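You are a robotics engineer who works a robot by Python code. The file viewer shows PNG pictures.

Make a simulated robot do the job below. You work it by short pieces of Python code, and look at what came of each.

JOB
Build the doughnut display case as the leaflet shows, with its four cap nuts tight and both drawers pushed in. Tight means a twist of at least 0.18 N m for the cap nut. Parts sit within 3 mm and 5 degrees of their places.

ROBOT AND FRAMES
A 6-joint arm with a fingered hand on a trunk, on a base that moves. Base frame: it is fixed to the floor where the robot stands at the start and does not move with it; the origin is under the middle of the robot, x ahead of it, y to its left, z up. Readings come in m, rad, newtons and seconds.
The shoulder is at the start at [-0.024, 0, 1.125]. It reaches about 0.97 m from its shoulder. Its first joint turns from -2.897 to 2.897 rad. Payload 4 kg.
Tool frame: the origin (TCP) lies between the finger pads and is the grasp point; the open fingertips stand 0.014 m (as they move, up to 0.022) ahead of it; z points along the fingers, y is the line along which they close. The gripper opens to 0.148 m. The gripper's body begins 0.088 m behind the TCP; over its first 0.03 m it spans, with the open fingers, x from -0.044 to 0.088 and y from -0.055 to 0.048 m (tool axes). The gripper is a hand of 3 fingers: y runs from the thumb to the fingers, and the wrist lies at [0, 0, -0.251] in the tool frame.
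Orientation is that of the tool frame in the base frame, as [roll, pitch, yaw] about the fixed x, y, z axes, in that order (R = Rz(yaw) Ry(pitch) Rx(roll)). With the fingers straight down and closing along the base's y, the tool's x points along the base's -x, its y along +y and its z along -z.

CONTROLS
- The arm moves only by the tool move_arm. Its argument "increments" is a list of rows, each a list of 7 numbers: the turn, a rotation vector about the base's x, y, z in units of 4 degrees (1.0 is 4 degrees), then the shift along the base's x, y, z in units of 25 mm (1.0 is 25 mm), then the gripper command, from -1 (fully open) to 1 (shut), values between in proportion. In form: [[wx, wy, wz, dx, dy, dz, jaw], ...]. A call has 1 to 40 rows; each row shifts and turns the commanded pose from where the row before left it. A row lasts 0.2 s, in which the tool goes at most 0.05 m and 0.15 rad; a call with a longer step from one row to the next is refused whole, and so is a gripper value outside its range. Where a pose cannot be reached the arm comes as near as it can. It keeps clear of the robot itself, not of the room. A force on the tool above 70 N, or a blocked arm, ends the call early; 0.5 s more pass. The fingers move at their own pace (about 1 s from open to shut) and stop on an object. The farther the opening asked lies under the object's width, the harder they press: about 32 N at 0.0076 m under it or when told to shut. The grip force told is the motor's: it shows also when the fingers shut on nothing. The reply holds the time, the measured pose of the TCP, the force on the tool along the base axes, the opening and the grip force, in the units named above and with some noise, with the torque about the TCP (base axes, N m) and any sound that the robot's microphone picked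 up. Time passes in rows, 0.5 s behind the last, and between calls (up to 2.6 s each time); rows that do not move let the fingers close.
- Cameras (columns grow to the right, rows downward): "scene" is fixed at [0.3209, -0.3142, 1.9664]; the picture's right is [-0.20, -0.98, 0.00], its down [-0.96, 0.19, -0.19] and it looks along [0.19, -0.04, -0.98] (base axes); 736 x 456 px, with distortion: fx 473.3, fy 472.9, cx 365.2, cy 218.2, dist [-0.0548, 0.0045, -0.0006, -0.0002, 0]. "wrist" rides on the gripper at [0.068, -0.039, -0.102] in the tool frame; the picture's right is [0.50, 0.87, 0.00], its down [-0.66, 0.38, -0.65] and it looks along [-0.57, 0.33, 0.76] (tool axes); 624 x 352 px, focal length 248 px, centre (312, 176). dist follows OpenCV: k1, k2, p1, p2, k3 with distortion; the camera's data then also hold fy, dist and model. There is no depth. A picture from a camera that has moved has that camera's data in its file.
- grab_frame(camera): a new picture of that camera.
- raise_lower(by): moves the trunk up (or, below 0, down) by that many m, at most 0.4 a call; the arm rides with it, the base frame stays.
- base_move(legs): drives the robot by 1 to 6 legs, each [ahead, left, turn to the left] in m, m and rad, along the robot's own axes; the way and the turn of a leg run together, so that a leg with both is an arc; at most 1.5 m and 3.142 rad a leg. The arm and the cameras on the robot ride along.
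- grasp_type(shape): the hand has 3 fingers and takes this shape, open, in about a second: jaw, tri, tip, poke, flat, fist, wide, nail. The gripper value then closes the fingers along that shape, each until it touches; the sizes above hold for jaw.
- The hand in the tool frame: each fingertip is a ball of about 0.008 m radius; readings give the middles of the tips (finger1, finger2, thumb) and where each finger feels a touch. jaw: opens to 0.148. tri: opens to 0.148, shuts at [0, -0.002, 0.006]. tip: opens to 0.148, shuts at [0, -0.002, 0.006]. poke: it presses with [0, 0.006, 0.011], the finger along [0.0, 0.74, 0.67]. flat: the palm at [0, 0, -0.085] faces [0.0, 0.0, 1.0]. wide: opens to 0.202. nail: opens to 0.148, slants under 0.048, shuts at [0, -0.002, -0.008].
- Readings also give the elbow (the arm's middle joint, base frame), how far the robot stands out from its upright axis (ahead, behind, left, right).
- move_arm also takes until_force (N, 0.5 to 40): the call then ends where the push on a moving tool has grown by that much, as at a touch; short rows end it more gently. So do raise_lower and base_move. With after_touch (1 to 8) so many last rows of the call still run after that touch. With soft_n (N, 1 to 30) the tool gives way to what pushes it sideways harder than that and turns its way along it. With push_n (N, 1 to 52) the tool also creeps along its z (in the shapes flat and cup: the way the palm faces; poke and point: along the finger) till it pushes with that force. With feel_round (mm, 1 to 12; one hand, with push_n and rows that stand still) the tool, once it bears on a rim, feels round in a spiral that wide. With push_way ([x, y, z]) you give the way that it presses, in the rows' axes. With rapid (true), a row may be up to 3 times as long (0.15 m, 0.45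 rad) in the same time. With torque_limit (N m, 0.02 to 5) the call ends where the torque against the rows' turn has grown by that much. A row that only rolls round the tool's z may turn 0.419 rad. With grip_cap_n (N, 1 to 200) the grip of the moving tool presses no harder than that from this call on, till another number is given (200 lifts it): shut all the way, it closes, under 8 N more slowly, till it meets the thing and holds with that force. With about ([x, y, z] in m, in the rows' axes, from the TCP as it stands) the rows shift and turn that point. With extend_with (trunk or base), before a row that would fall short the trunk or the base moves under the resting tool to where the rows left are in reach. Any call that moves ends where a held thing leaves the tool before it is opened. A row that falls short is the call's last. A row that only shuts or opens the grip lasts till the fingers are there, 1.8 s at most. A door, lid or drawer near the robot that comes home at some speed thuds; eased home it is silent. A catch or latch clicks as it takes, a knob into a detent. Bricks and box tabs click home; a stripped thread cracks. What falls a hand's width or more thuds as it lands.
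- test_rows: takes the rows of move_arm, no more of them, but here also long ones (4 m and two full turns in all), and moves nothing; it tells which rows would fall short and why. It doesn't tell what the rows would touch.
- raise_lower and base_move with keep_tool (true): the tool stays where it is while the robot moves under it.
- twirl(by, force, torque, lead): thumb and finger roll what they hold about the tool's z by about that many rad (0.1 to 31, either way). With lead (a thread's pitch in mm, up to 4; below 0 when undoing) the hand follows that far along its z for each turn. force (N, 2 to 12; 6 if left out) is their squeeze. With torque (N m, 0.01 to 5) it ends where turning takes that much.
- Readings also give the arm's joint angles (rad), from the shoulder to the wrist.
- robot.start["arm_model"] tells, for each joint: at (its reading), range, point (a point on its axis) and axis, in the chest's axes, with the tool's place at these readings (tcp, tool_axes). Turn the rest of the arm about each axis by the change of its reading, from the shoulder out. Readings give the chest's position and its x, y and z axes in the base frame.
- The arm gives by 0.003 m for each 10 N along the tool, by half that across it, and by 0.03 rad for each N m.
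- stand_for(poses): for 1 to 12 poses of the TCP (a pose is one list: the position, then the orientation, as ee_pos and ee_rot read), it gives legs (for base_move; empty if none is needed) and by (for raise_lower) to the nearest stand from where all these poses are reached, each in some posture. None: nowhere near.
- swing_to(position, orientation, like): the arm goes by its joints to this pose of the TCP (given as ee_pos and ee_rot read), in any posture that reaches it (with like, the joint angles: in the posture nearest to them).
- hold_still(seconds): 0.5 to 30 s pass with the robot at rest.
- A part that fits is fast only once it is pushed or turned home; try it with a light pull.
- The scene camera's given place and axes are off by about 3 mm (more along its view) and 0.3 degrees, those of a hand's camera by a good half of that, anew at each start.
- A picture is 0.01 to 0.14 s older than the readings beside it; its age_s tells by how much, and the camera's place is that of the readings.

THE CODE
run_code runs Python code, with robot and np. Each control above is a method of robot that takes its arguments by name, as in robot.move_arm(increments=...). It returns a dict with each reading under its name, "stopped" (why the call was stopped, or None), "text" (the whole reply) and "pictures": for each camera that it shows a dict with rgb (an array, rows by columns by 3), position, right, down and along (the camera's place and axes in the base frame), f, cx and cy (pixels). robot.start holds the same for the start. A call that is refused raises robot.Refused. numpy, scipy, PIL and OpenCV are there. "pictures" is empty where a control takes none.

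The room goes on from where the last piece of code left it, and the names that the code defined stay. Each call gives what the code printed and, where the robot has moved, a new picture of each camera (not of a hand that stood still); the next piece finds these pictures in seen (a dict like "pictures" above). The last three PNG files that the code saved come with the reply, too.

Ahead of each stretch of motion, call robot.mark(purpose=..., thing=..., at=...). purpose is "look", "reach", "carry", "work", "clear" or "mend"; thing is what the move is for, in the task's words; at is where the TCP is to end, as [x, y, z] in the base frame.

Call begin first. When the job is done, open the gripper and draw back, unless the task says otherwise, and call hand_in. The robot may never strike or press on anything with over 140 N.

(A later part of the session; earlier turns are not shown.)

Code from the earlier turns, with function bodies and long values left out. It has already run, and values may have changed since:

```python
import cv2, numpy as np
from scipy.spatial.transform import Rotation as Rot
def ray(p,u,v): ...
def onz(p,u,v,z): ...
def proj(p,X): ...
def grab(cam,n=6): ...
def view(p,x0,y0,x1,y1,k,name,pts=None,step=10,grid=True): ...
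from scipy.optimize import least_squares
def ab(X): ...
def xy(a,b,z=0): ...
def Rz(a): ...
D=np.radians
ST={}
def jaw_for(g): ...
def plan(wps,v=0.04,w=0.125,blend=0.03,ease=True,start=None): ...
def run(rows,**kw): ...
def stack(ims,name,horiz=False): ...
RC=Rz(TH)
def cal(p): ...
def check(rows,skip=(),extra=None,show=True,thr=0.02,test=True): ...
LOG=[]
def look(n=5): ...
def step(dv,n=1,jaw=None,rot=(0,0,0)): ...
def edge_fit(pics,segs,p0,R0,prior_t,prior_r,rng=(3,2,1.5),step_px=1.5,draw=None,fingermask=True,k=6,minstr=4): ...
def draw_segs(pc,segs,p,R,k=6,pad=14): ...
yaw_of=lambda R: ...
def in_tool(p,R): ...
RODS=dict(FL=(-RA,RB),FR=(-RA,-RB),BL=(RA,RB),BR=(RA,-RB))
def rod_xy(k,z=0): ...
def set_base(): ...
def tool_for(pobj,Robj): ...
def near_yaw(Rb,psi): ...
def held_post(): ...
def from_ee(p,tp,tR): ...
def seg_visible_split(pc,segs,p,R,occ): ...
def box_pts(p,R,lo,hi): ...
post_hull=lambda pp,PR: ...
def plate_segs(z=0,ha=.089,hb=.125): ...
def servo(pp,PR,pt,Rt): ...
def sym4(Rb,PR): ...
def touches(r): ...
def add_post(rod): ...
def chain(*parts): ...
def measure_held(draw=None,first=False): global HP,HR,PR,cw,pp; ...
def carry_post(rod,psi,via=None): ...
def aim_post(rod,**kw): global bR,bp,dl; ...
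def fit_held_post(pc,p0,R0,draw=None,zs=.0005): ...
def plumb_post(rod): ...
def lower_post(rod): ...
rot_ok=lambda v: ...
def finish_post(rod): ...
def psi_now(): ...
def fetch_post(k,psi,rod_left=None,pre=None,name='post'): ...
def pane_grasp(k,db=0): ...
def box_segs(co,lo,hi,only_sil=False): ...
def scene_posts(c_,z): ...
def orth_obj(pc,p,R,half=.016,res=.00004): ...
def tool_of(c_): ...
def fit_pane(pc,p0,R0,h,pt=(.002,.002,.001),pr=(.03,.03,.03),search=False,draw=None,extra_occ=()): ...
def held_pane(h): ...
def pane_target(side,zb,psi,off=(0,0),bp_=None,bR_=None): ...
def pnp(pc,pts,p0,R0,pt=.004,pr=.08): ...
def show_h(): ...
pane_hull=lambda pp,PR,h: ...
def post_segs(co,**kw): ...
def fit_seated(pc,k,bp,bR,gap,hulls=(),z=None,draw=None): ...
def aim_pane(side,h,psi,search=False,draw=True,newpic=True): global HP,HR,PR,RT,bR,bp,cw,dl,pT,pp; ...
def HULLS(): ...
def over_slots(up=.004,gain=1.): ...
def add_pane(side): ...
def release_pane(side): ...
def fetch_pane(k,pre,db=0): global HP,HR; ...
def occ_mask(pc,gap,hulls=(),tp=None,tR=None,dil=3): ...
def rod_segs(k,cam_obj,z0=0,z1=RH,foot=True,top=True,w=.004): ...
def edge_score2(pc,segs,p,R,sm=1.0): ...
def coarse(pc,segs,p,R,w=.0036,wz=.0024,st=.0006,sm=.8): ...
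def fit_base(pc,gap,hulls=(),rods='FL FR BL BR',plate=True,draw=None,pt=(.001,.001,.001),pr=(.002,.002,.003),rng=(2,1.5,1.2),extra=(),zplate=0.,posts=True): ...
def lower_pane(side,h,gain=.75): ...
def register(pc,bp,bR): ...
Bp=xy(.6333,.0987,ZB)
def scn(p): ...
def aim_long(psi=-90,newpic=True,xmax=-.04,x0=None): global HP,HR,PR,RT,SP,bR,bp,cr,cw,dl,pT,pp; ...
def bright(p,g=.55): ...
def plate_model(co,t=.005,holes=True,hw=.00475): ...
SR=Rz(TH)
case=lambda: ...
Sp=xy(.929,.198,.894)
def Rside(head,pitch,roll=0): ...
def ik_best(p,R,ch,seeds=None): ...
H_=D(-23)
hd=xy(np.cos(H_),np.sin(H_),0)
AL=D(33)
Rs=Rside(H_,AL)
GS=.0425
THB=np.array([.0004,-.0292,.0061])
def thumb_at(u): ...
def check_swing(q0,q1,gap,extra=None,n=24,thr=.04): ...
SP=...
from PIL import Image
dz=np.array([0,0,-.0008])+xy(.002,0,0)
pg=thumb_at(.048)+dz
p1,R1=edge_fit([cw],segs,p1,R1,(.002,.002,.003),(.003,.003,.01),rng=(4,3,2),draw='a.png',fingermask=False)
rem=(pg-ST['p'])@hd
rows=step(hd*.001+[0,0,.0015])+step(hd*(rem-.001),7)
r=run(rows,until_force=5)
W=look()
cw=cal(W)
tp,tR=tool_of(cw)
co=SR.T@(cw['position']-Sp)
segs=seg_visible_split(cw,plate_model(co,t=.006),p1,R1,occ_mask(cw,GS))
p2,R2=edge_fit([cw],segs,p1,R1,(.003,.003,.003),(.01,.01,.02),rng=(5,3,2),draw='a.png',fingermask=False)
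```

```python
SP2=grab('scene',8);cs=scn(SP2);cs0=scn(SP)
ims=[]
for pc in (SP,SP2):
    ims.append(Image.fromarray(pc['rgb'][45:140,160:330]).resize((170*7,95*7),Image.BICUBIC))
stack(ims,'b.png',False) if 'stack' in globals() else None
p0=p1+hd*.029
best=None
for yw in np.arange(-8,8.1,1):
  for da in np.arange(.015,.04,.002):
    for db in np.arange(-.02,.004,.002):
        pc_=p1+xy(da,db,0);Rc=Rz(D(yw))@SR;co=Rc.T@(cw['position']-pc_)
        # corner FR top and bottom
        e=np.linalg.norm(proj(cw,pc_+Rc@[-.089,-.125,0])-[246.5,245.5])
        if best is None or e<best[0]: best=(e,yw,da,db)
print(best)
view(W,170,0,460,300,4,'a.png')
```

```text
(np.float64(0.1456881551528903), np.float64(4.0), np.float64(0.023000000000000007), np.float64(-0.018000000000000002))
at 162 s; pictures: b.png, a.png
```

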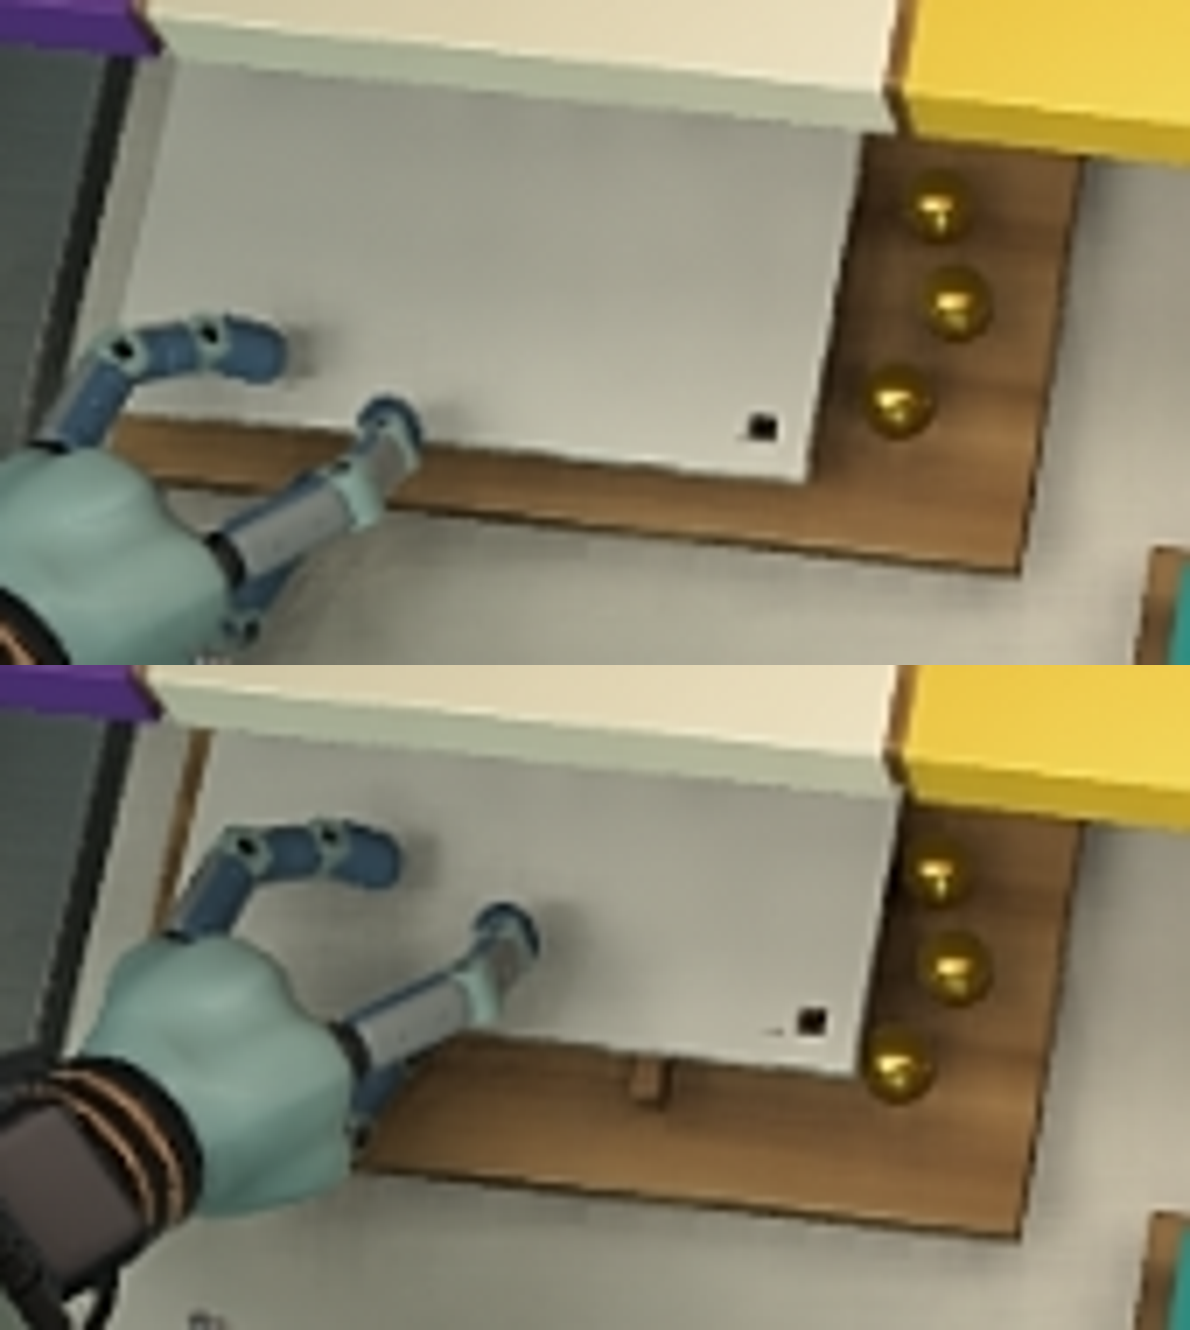

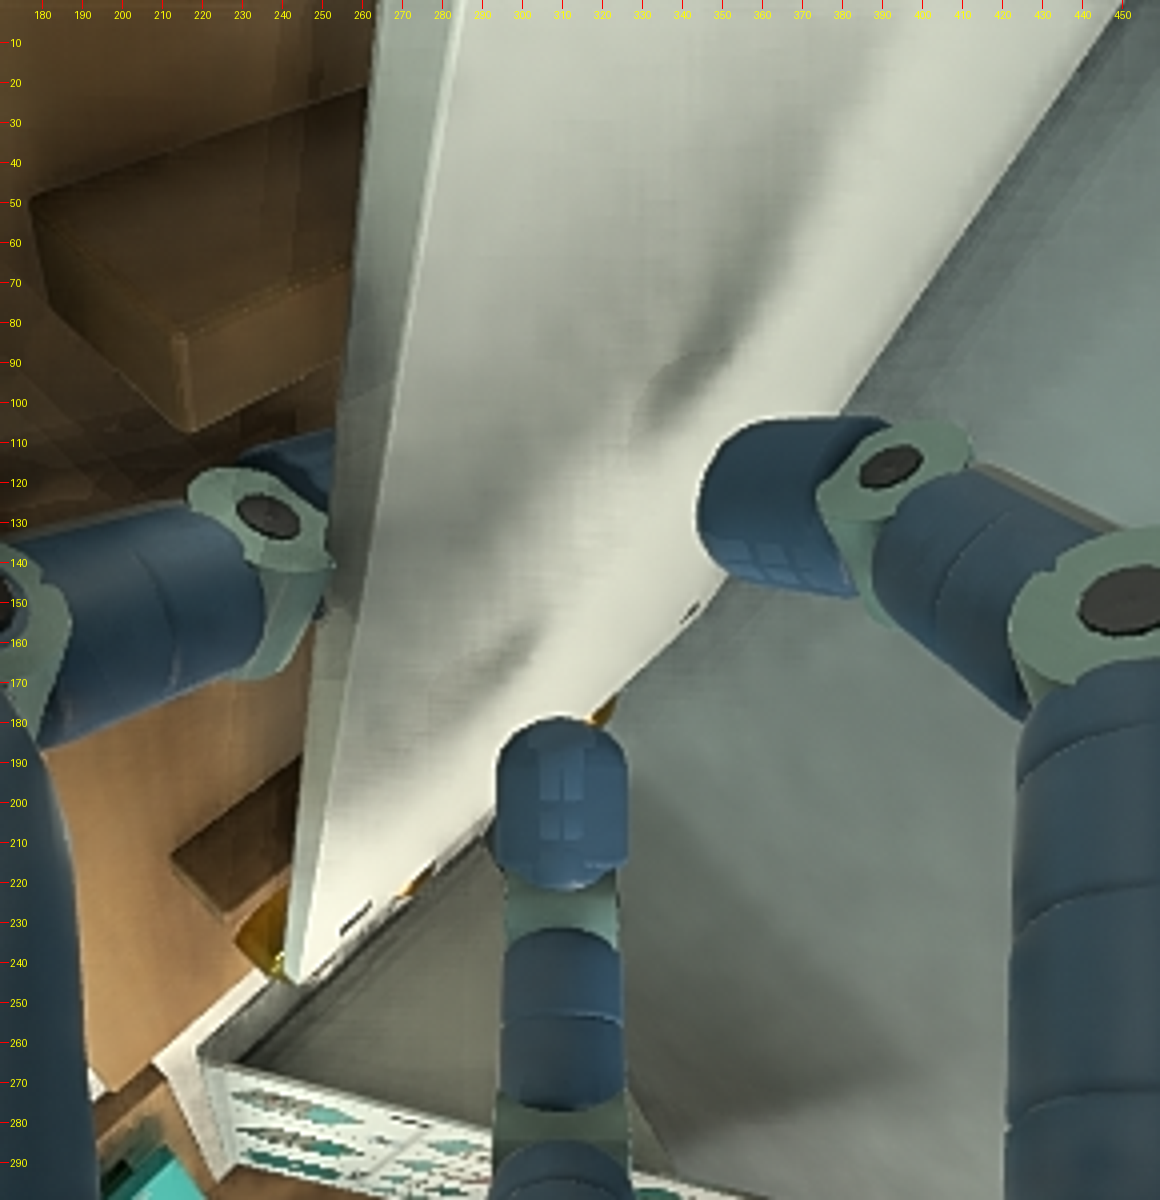

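```python
Wa,Wb,Wc=[cal(x) for x in LOG[-3:]]
print([ab(x['position']) for x in (Wa,Wb,Wc)])
ims=[]
for pc,(x0,y0) in zip((Wa,Wb,Wc),((280,35),(245,45),(165,35))):
    im=np.clip((pc['rgbf'][y0:y0+80,x0:x0+70]/255)**.5*330,0,255).astype(np.uint8)
    view(np.clip((pc['rgbf']/255)**.55*330,0,255).astype(np.uint8),x0,y0,x0+70,y0+80,8,'t.png');ims.append(Image.open('t.png').copy())
stack(ims,'a.png',True)
p0=p1+xy(.029,-.0135,0)
co=SR.T@(Wc['position']-p0)
segs=seg_visible_split(Wc,plate_model(co,t=.006),p0,SR,occ_mask(Wc,GS))
bst=max((edge_score2(Wc,segs,p0+xy(x,y,z),SR,1.0),x,y,z) for x in np.arange(-.006,.0061,.001) for y in np.arange(-.004,.0041,.002) for z in np.arange(-.002,.0041,.001));print(bst)
p2,R2=edge_fit([Wc],segs,p0+xy(*bst[1:]),SR,(.003,.003,.003),(.01,.01,.02),rng=(4,3,2),draw='b.png',fingermask=False)
print(ab(p2),yaw_of(R2),R2[:,2]@RC,edge_fit.info,'thumb',ab(tp+tR@THB))
```

```text
[array([0.7565, 0.3431, 0.933 ]), array([0.7907, 0.3315, 0.9306]), array([0.8228, 0.3169, 0.9305])]
(0.29583978125280075, np.float64(-0.001), np.float64(-0.004), np.float64(0.0))
[0.9597 0.1749 0.8918] -0.1530276343300902 [-0.007   0.0034  1.    ] (312, 0.17084265444473593) thumb [0.8831 0.2164 0.8794]
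at 162 s; pictures: t.png, a.png, b.png
```

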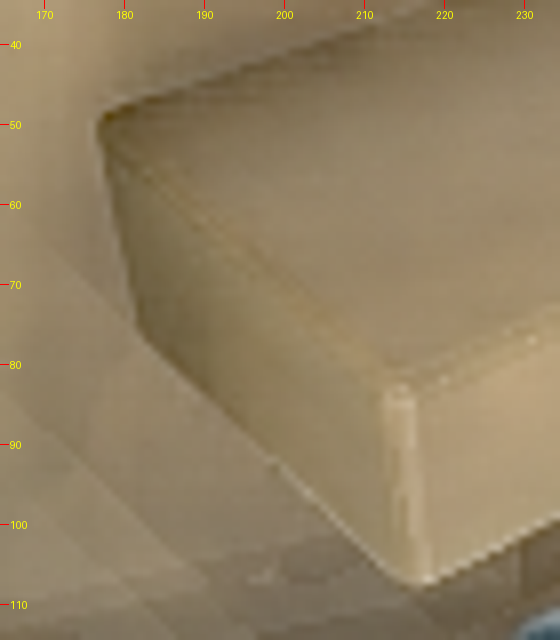

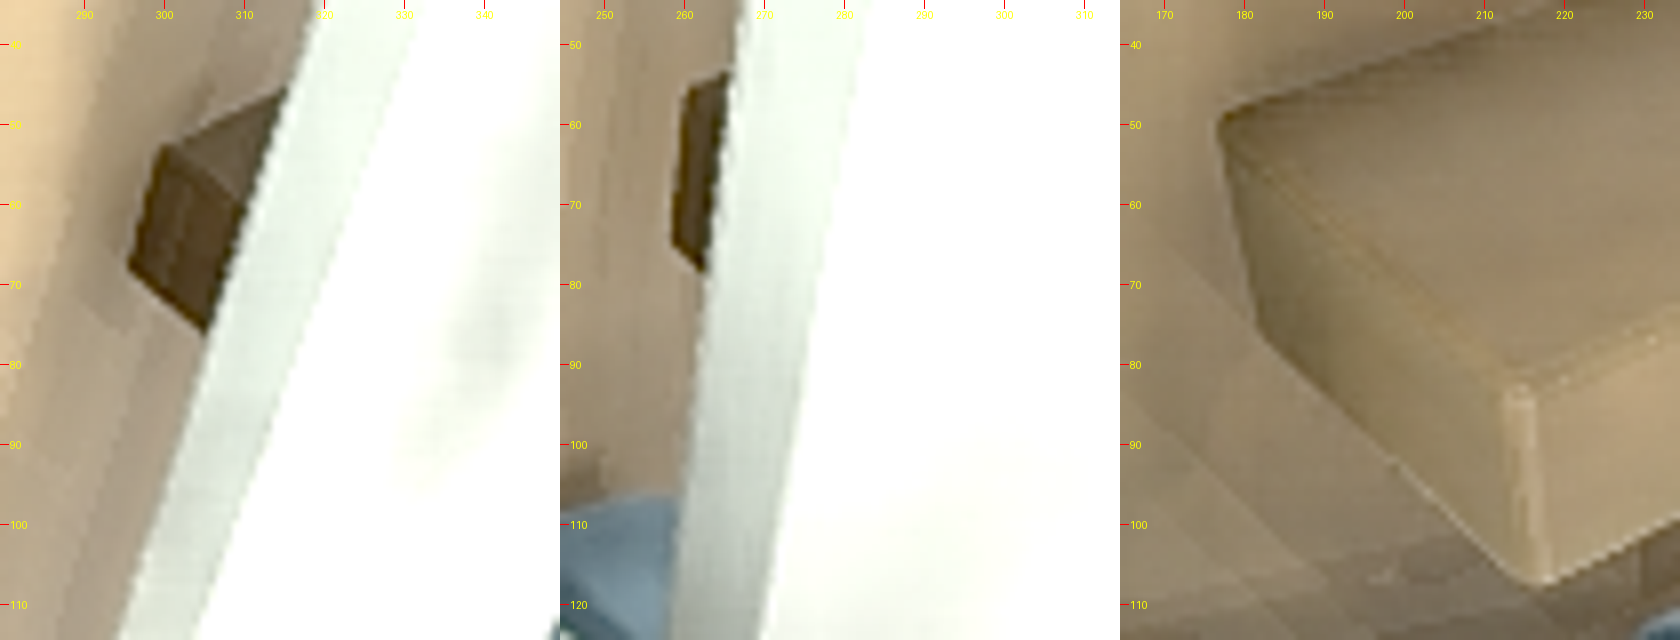

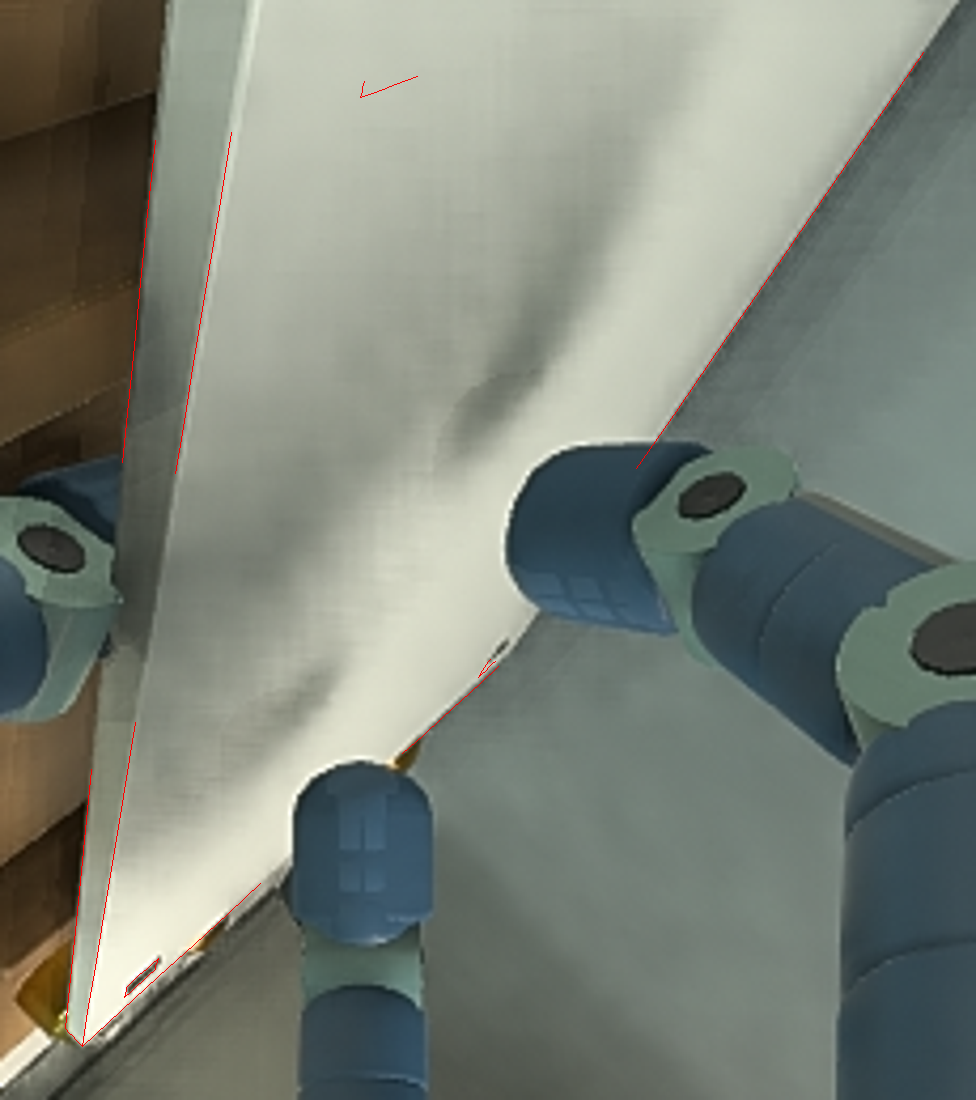

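```python
def tri2(obs):
    f=lambda X:np.concatenate([proj(pc,X)-np.array(u) for pc,u in obs])
    r_=least_squares(f,xy(.86,.27,.87));return r_.x,r_.fun.round(1)
X1,e=tri2([(Wa,(299.7,52.7)),(Wb,(260.3,55.5)),(Wc,(176.3,49.3))]);print(ab(X1),e)
X2,e=tri2([(Wa,(295.3,67.7)),(Wb,(258.3,74.7)),(Wc,(182,76.3))]);print(ab(X2),e)
def on_a(pc,u,a):
    o=pc['position'];d=onz(pc,u[0],u[1],o[2]-.01)-o;t=(a-ab(o)[0])/ab(d)[0];return o+d*t
for a_ in (ab(X1)[0],):
    print([ab(on_a(Wc,u,a_)) for u in((176.3,49.3),(182,76.3),(214,83),(216.3,107.8))])
tp,tR=tool_of(Wc)
# hub of thumb: disc centre on side face x=+0.009
o=Wc['position'];
def in_tool_x(pc,u,x):
    tp,tR=tool_of(pc);o=tR.T@(pc['position']-tp);d=tR.T@(onz(pc,u[0],u[1],pc['position'][2]-.01)-pc['position']);return o+d*(x-o[0])/d[0]
for u in((236.5,128.5),(217,122),(252,141),(236,117),(240,141),(156,148),(117,150),(189,157),(180,186),(232,168),(190,133),(218,125)):
    X=in_tool_x(Wc,u,.009);print(u,X.round(4),ab(tp+tR@X))
```

```text
[0.8541 0.2671 0.8713] [ 0.8 -0.9 -1.1  2.   0.3 -0.9]
[0.8542 0.258  0.8712] [ 0.9 -0.8 -1.1  1.6  0.3 -0.7]
[array([0.8541, 0.2667, 0.871 ]), array([0.8541, 0.2576, 0.871 ]), array([0.8541, 0.2671, 0.8864]), array([0.8541, 0.258 , 0.8865])]
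(236.5, 128.5) [ 0.009  -0.0398 -0.0122] [0.8671 0.2327 0.8806]
(217, 122) [ 0.009  -0.0474 -0.0138] [0.8621 0.2348 0.8751]
(252, 141) [ 0.009  -0.0324 -0.0158] [0.8681 0.2322 0.8887]
(236, 117) [ 0.009  -0.0419 -0.0043] [0.8721 0.2305 0.8745]
(240, 141) [ 0.009  -0.0368 -0.0192] [0.8633 0.2343 0.887 ]
(156, 148) [ 0.009  -0.0583 -0.0398] [0.8367 0.2458 0.8803]
(117, 150) [ 0.009  -0.0654 -0.0459] [0.8283 0.2494 0.8777]
(189, 157) [ 0.009  -0.0492 -0.0382] [0.8425 0.2433 0.887 ]
(180, 186) [ 0.009  -0.0472 -0.0505] [0.834  0.2469 0.8954]
(232, 168) [ 0.009  -0.0359 -0.0354] [0.8513 0.2395 0.8966]
(190, 133) [ 0.009  -0.0531 -0.0268] [0.8493 0.2404 0.8775]
(218, 125) [ 0.009  -0.0466 -0.0154] [0.8613 0.2352 0.8767]
at 162 s; pictures: none, as the robot has not moved
```

```python
Sp2=xy(.9597,.181,.8925)
PV=xy(1.005,.181,.8865);bax=xy(0,1,0)
Rt_b=lambda th:Rot.from_rotvec(bax*th).as_matrix()   # +th: front edge (small a) rises
thb=lambda g:np.array([0,-(g/2+.008),.006])
T0=ST['p']+ST['R']@THB;print(ab(T0))
TL=D(21);G1=.028;HH=D(-20)
wps=[]
for s_ in np.linspace(0,1,6)[1:]:
    g=GS+(G1-GS)*s_;R=Rt_b(TL*s_)@Rside(H_+(HH-H_)*s_,AL+(D(3)-AL)*s_)
    X=PV+Rt_b(TL*s_)@(T0-PV+xy(.002*s_,0,-.001));wps.append((X-R@thb(g),R,jaw_for(g)))
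print(np.degrees([H_,AL]),[ab(w_[0]) for w_ in wps])
rows=plan(wps,v=.008,w=.04,blend=.004)
ok=check(rows,skip=['shelf','tray2','railL','railR'],thr=.035)
Rg=wps[-1][1];dsl=Rt_b(TL)@xy(np.cos(HH),np.sin(HH),0)
pg=wps[-1][0]+dsl*.045
rows2=plan(wps+[(pg,Rg)],v=.008,w=.04,blend=.004);check(rows2,skip=['shelf','tray2'],thr=.035);print(ab(pg))
```

```text
[0.8833 0.2173 0.8795]
[-23.  33.] [array([0.8921, 0.2146, 0.9143]), array([0.8916, 0.2159, 0.9222]), array([0.8918, 0.2171, 0.9298]), array([0.8926, 0.2181, 0.9372]), array([0.8941, 0.219 , 0.9443])]
rows 8 ik 0.0 q [-0.57  0.84  0.    1.63  1.24 -0.97 -0.74] step 0.03 | every row is in reach | near: {'counter': (10, 'th', 0), 'rodBL': (31, 'arm', 0)}
rows 14 ik 0.0 q [-0.51  0.91  0.    1.51  1.21 -0.92 -0.78] step 0.03 | every row is in reach | near: {'counter': (10, 'th', 0), 'rodBL': (16, 'arm', 13), 'railL': (21, 'th', 0)}
[0.9336 0.2036 0.9292]
at 162 s; pictures: scene, wrist
```

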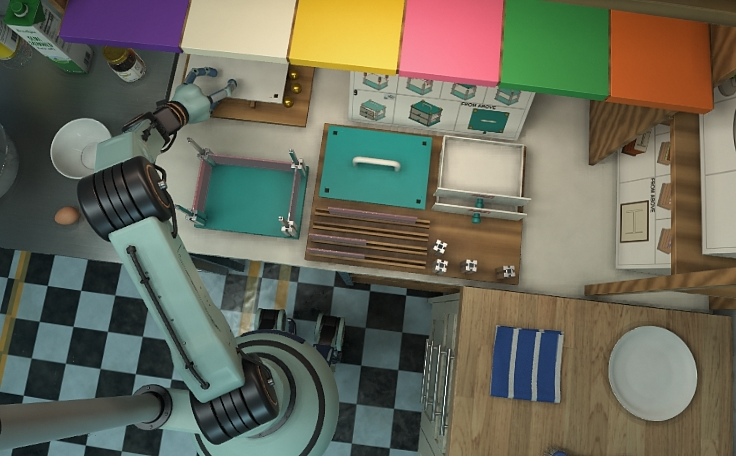

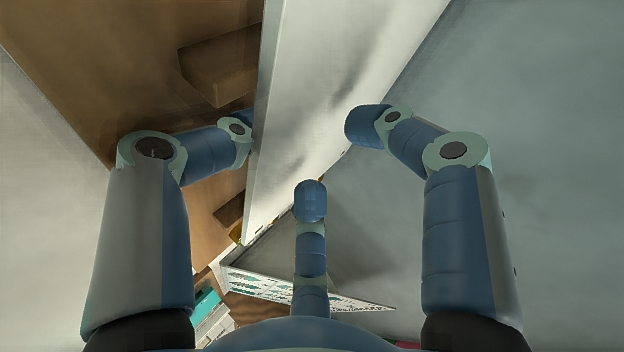

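```python
robot.mark(purpose='reach',thing='shelf',at=list(pg))
r=run(rows);print(touches(r))
W=look();SP=grab('scene',6)
```

```text
t 164.4 stop None | ab [0.8962 0.2175 0.9434] F [-0.4, 0.0, -1.1] T [-0.02, 0.01, -0.01] gap 0.0266 grip 0.1
['fingertips: [[0.0183, 0.0098, 0.0065], [-0.0184, 0.0103, 0.0058], [0.0004, -0.0237, 0.0076]]', 'touch: [-, -, [0.0004, -0.0171, 0.0063]]']
cam in tool [ 0.0686 -0.0401 -0.1023] [-0.02  0.06  0.04]
at 164 s; pictures: scene, wrist
```

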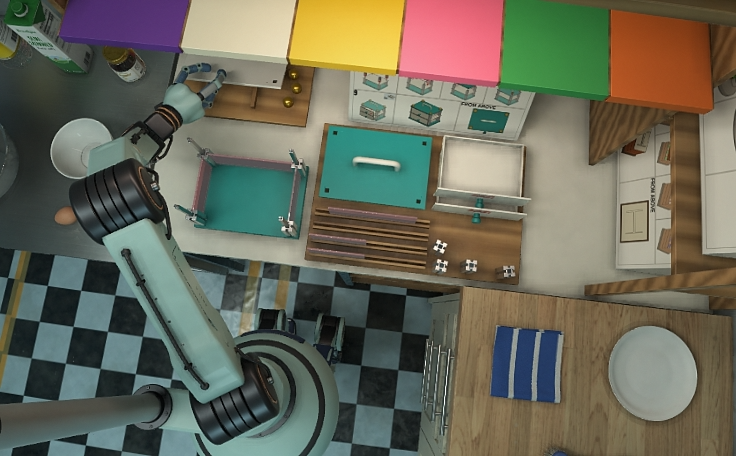

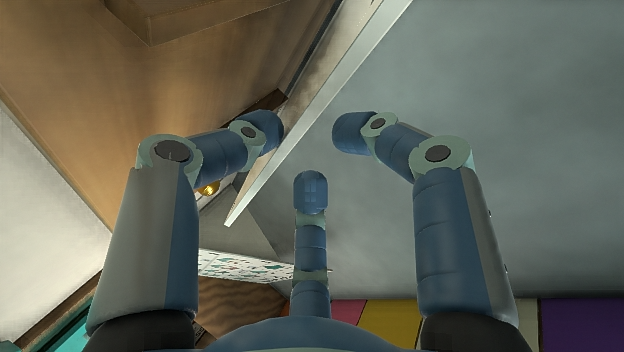

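```python
cw=cal(W);tp,tR=tool_of(cw)
view(np.clip((W['rgbf']/255)**.7*270,0,255).astype(np.uint8),170,0,440,290,4,'a.png')
Pp=PV+Rt_b(TL)@(Sp2-PV);PRp=Rt_b(TL)@SR
co=PRp.T@(cw['position']-Pp)
draw_segs(cw,plate_model(co,t=.006),Pp,PRp,k=3).save('b.png')
print(co)
```

```text
[-0.1504  0.1368 -0.0266]
at 164 s; pictures: a.png, b.png
```

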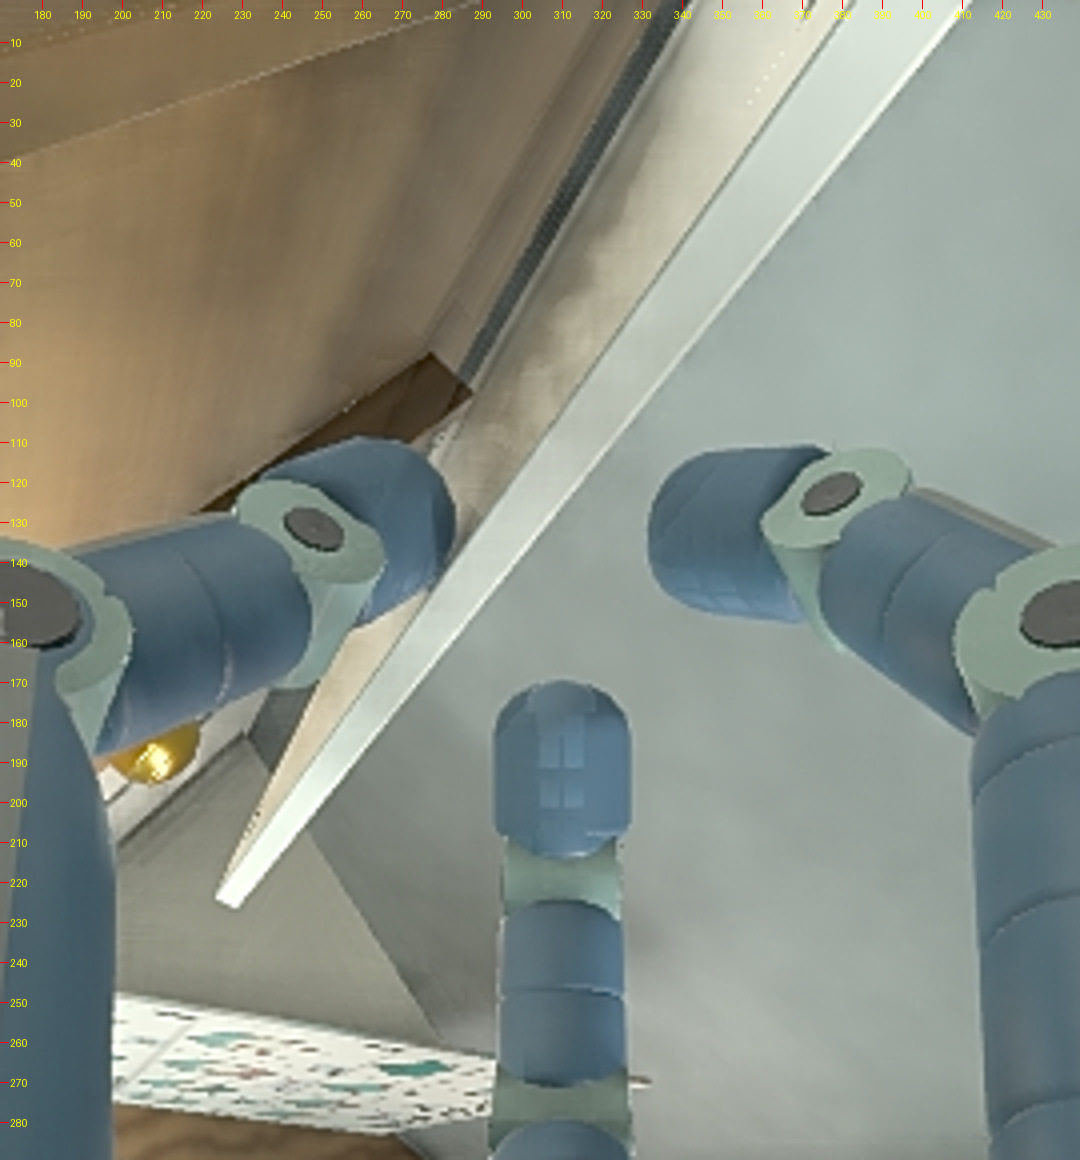

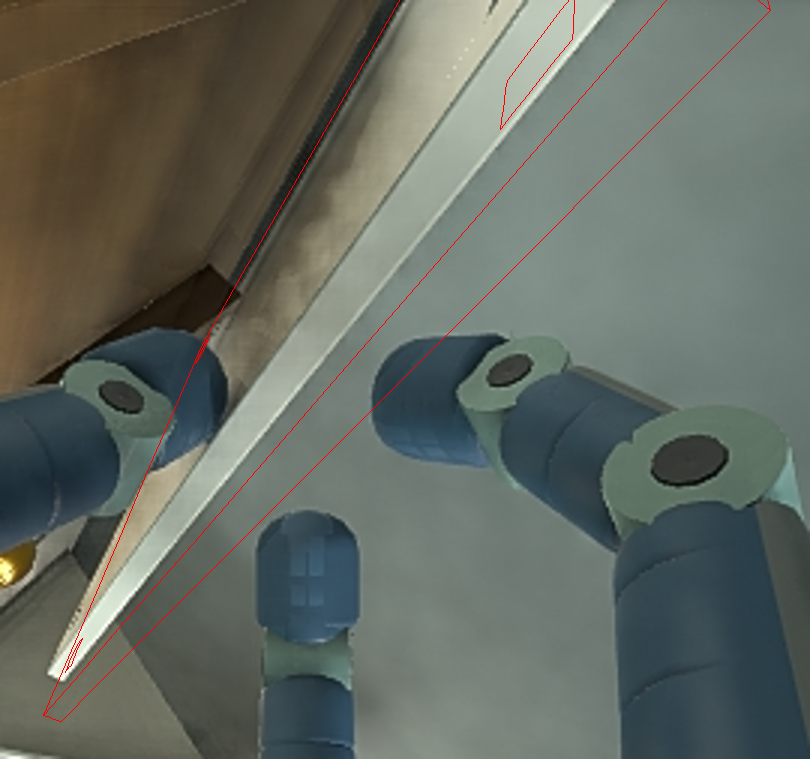

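```python
def fit_lines(pc,p0,R0,pts,lines,pt=.01,pr=.1):
    def f(x):
        p=p0+x[:3];R=Rot.from_rotvec(x[3:]).as_matrix()@R0;e=[]
        for X,u in pts: e+=list(proj(pc,p+R@np.array(X))-np.array(u))
        for (A,B),us in lines:
            o=pc['position'];n=np.cross(p+R@np.array(A)-o,p+R@np.array(B)-o);n/=np.linalg.norm(n)
            for u in us: e.append(ray(pc,*u)[1]@n*pc['f'])
        return np.r_[np.array(e)/.5,x[:3]/pt,x[3:]/pr]
    r_=least_squares(f,np.zeros(6));print('res',(r_.fun[:-6]*.5).round(1));return p0+r_.x[:3],Rot.from_rotvec(r_.x[3:]).as_matrix()@R0
ha,hb,t_=.089,.125,.006
p3,R3=fit_lines(cw,Pp,PRp,[((-ha,-hb,0),(228,226.5)),((-ha,-hb,-t_),(223.3,224))],
  [(((-ha,-hb,0),(-ha,hb,0)),[(412.5,0),(320,114)]),(((-ha,-hb,-t_),(-ha,hb,-t_)),[(383.5,0),(300,115.5)]),(((ha,-hb,-t_),(ha,hb,-t_)),[(343,0),(289,95)]),(((-ha,-hb,-t_),(ha,-hb,-t_)),[(249,171.5)])],pt=(.01,.01,.01),pr=.05)
def rpy_c(R): return np.degrees(Rot.from_matrix(RC.T@R).as_euler('xyz')).round(2)
print(ab(p3),rpy_c(R3))
co=R3.T@(cw['position']-p3);segs=seg_visible_split(cw,plate_model(co,t=.006,holes=False),p3,R3,occ_mask(cw,.029))
p3,R3=edge_fit([cw],segs,p3,R3,.003,.02,rng=(2,1.5),fingermask=False)
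draw_segs(cw,plate_model(co,t=.006),p3,R3,k=4).save('b.png')
print(ab(p3),rpy_c(R3),edge_fit.info,'rear edge',ab(p3+R3@[ha,0,-t_]),ab(p3+R3@[ha,0,0]),'thumb in plate',R3.T@(tp+tR@np.array([0,-.0237,.0076])-p3))
print('rail end',ab(onz(cw,277,87.5,.871)),ab(onz(cw,287.5,97.5,.8865)))
print('tray back/wall foot?',[ab(onz(cw,*u,.871)) for u in((335,0),(283,92))],[ab(onz(cw,*u,.86)) for u in((231,183),(338,0),(285,93))])
```

```text
res [ 0.4 -0.1 -0.4  0.1 -0.2  0.   0.4 -0.3 -0.4  0.5 -0. ]
[0.9767 0.1776 0.9031] [-0.01 18.32  0.5 ]
[0.9784 0.1765 0.9023] [-0.22 18.83 -0.61] (290, 0.0540739306307403) rear edge [1.0607 0.1756 0.8679] [1.0627 0.1756 0.8736] thumb in plate [-0.0869  0.0381 -0.0124]
rail end [1.0043 0.1362 0.871 ] [1.0007 0.1397 0.8865]
tray back/wall foot? [array([1.0319, 0.2237, 0.871 ]), array([1.029, 0.114, 0.871])] [array([ 1.0527, -0.2272,  0.86  ]), array([1.0762, 0.2065, 0.86  ]), array([1.0747, 0.0718, 0.86  ])]
at 164 s; pictures: b.png
```

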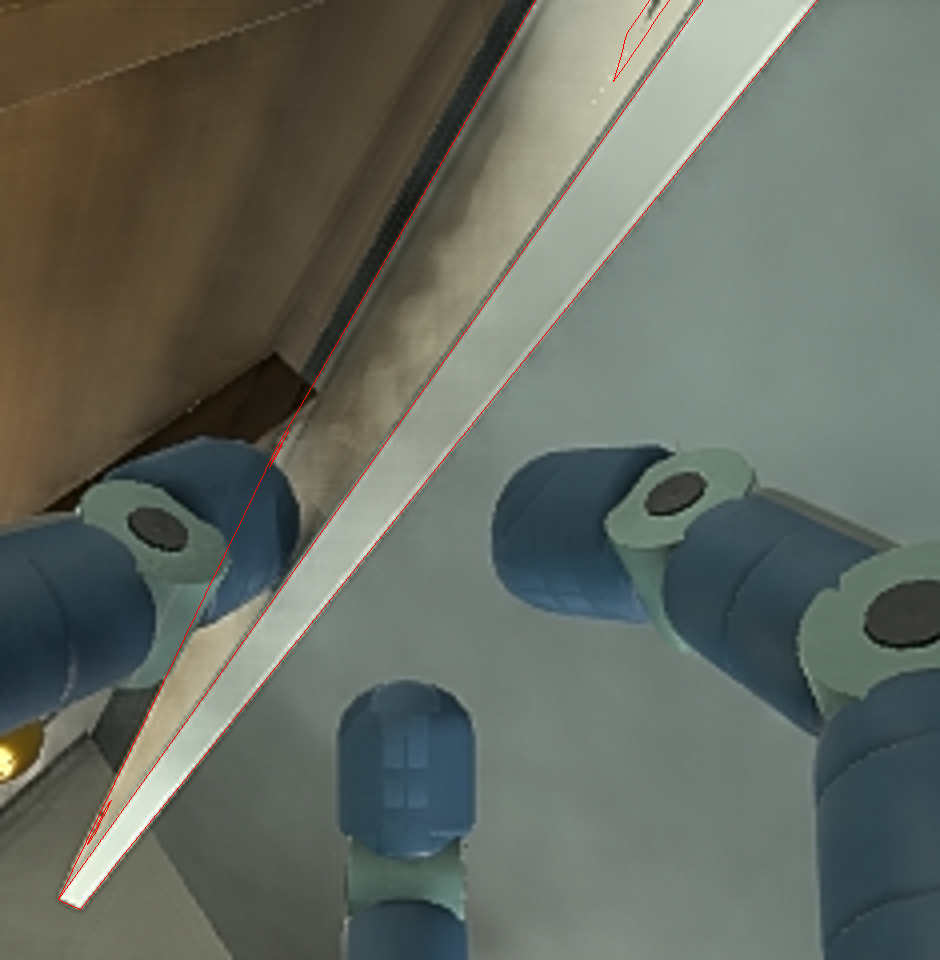

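```python
dsl=R3@np.array([np.cos(HH),np.sin(HH),0]);pg=ST['p']+dsl*.058+R3[:,2]*.002
rows=plan([(pg,ST['R'])],v=.009)
ok=check(rows,skip=['shelf','tray2'],thr=.035);print(ab(pg))
if ok:
    robot.mark(purpose='reach',thing='shelf',at=list(pg))
    r=run(rows,until_force=6);print(touches(r))
    W=look()
```

```text
rows 8 ik 0.0 q [-0.49  0.93  0.    1.46  1.21 -0.9  -0.81] step 0.03 | every row is in reach | near: {'counter': (21, 'th', 7), 'rodBL': (10, 'arm', 7), 'railL': (27, 'cam', 7)}
[0.9482 0.1971 0.9278]
t 167.4 stop None | ab [0.9484 0.1973 0.9272] F [-0.2, -0.2, -0.6] T [0.0, -0.02, 0.0] gap 0.0289 grip 0.0
['fingertips: [[0.0193, 0.0111, 0.006], [-0.0193, 0.0117, 0.0058], [-0.0002, -0.0233, 0.006]]', 'touch: [-, -, [-0.0001, -0.0153, 0.0064]]']
cam in tool [ 0.067  -0.0388 -0.1023] [-0.1   0.06  0.21]
at 167 s; pictures: scene, wrist
```

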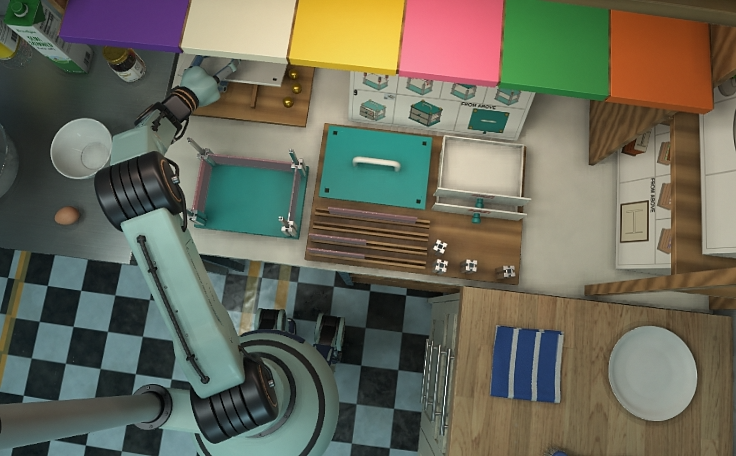

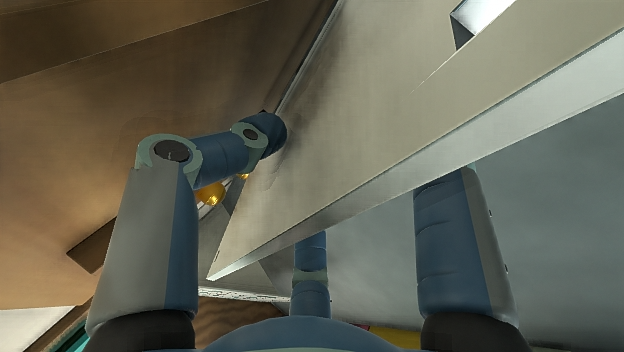

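```python
R=ST['R'];p0=ST['p']
rows=[step(-R[:,1]*.003,1,jaw=jaw_for(.020))[0],step(-R[:,1]*.003,1,jaw=jaw_for(.011))[0]]+step([0,0,0],3,jaw=1.0)
r=run(rows,grip_cap_n=200);print(touches(r))
pl=ST['p']+xy(-.035,.008,.085)
rows=plan([(ST['p']+xy(-.008,.002,.02),R),(pl,R)],v=.018,blend=.01)
if check(rows,skip=['shelf','tray2'],thr=.035) and r['gripper_force']>10:
    robot.mark(purpose='carry',thing='shelf',at=list(rod_xy('FL',.075)*0+Bp+xy(-.03,.018,.075)))
    r=run(rows);print(touches(r))
    W=look()
```

```text
t 168.9 stop None | ab [0.9457 0.197  0.9208] F [-0.5, 0.4, -0.6] T [0.01, -0.02, 0.03] gap 0.0206 grip 32.5
['fingertips: [[0.0066, 0.0044, 0.0003], [-0.0034, 0.0045, -0.0007], [0.0007, -0.0117, 0.0029]]', 'touch: [-, -, [0.0003, -0.0074, 0.0038]]']
rows 7 ik 0.0 q [-0.54  0.72  0.    1.63  1.29 -0.92 -0.88] step 0.04 | every row is in reach | near: {'counter': (23, 'th', 0), 'rodBL': (10, 'arm', 0), 'railL': (25, 'cam', 0)}
t 170.6 stop None | ab [0.9108 0.207  1.0061] F [0.8, 0.6, -2.2] T [0.08, 0.05, -0.01] gap 0.0201 grip 31.8
['fingertips: [[0.0066, 0.0044, 0.0003], [-0.0043, 0.0046, -0.0001], [0.0007, -0.0117, 0.0029]]', 'touch: [-, -, [0.0003, -0.007, 0.0034]]']
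cam in tool [ 0.0663 -0.0406 -0.1033] [-0.19  0.04 -0.04]
at 171 s; pictures: scene, wrist
```

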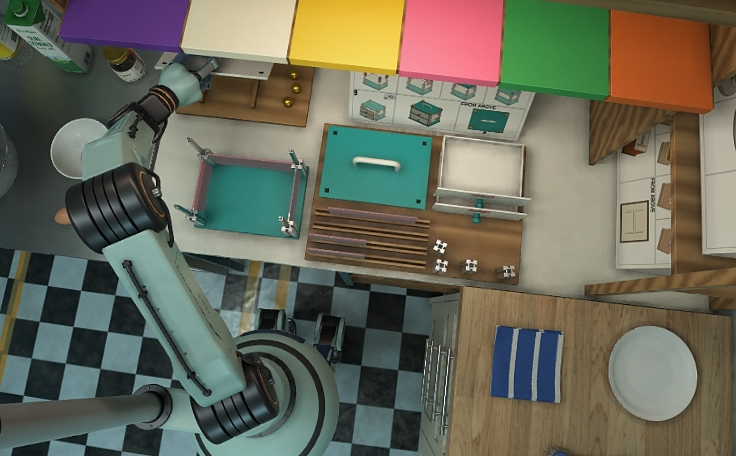

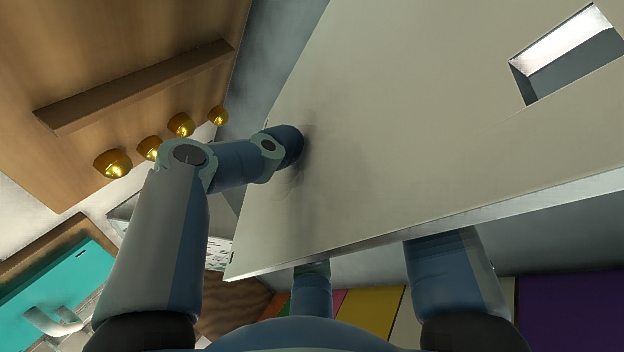

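```python
WN=W;cw=cal(W);tp,tR=tool_of(cw)
view(W,490,0,624,130,7,'a.png');view(W,200,220,330,300,8,'b.png')
```

```text
at 171 s; pictures: a.png, b.png
```

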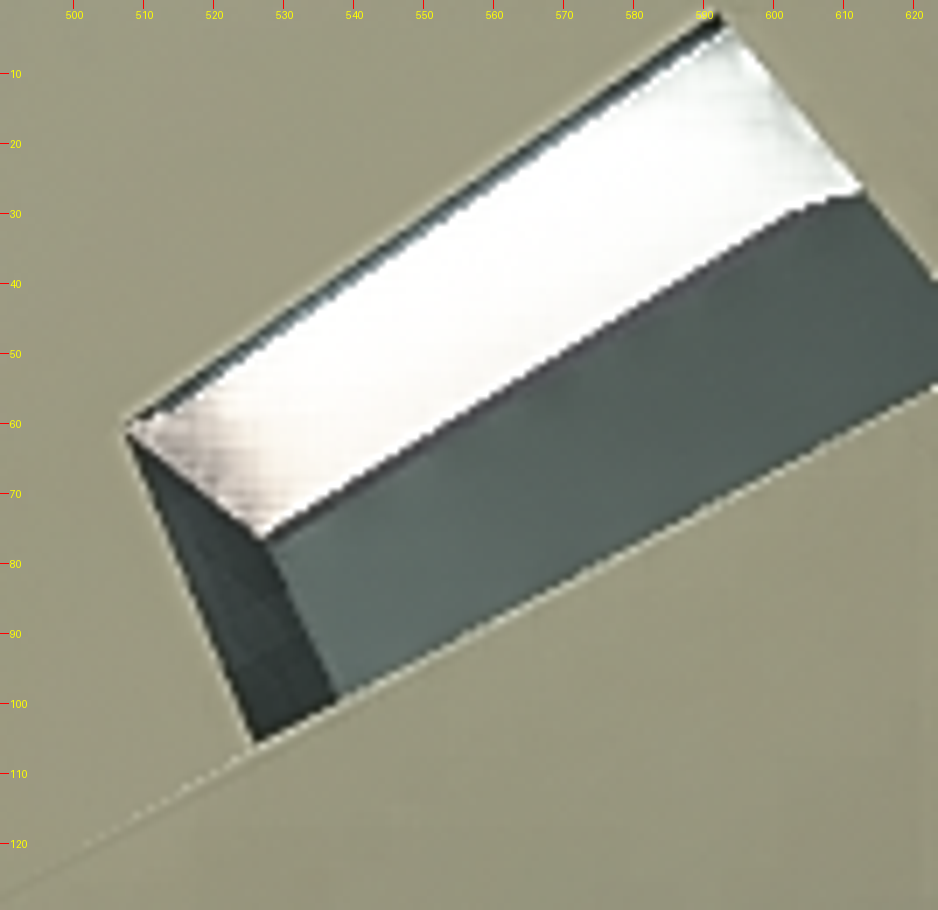

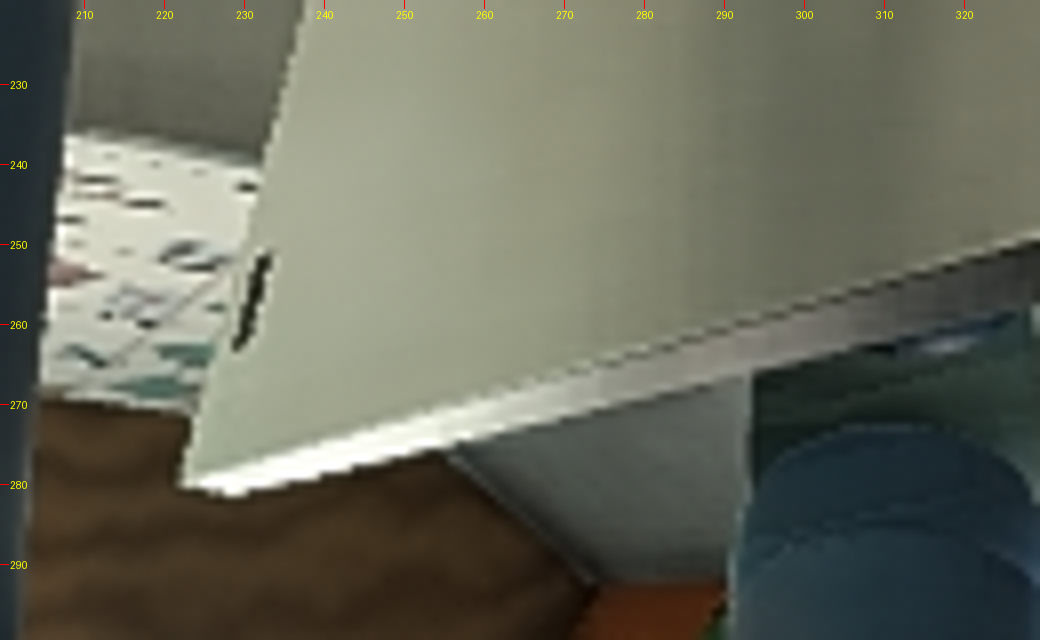

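```python
print(RODS)
fx,fy=RODS['FL'];hw=.00475
# guess: plate frame in tool
Rg0=tR@(Rside(HH,D(-10)).T@RC);pg0=tp-Rg0@np.array([-.032,.018,-.003])
pts=[((fx+hw,fy-hw,-t_),(507.3,60)),((fx-hw,fy-hw,-t_),(525.5,106)),((fx+hw,fy+hw,-t_),(592,.8)),((fx+hw,fy-hw,0),(527.5,77)),((-ha,-hb,-t_),(222.2,280.3)),((-ha,-hb,0),(229,281.4)),((*RODS['FR'],-t_),(231,257))]
p4,R4=fit_lines(cw,pg0,Rg0,pts,[(((-ha,-hb,-t_),(-ha,hb,-t_)),[(329,249.5),(623,167)]),(((-ha,-hb,0),(-ha,hb,0)),[(623,188)]),(((ha,-hb,-t_),(ha,hb,-t_)),[(329.5,0),(280,95)])],pt=.02,pr=.3)
def fit_shelf(cw,p,R,draw=None,gap=.012,pt=.003,pr=.03,rng=(4,3,2),hulls=()):
    co=R.T@(cw['position']-p);S=plate_model(co,t=.006)
    S=[s_ for s_ in S if min((p+R@s_[0]-cw['position'])@cw['along'],(p+R@s_[1]-cw['position'])@cw['along'])>.004 or True]
    occ=occ_mask(cw,gap,hulls,dil=1);occ[:300,335:]=0
    segs=seg_visible_split(cw,S,p,R,occ)
    return edge_fit([cw],segs,p,R,pt,pr,rng=rng,draw=draw,fingermask=False,k=2.4)
p4,R4=fit_shelf(cw,p4,R4,'a.png')
HP,HR=tR.T@(p4-tp),tR.T@R4
print(ab(p4),rpy_c(R4),edge_fit.info,'HP',HP,'TCP in plate',R4.T@(tp-p4),'tool z in plate',R4.T@tR[:,2],'tool x',R4.T@tR[:,0])
print(np.degrees(np.arcsin((R4.T@tR)[2])))
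```

```text
{'FL': (-0.072, 0.108), 'FR': (-0.072, -0.108), 'BL': (0.072, 0.108), 'BR': (0.072, -0.108)}
res [-0.3 -0.3  0.  -1.3 -1.3  0.4  1.8  0.2 -0.2 -0.2  0.  -0.2  0.3  0.1 -0.2  0.3 -1.7 -0.4  1. ]
[0.9408 0.1928 0.9867] [ 0.61 28.34  0.69] (449, 0.13737157340402972) HP [ 0.0014 -0.0046  0.0397] TCP in plate [-0.0378  0.0128  0.0017] tool z in plate [ 0.9324 -0.3546  0.0701] tool x [0.353  0.9351 0.0352]
[ 2.0158 85.5169  4.0198]
at 171 s; pictures: a.png
```

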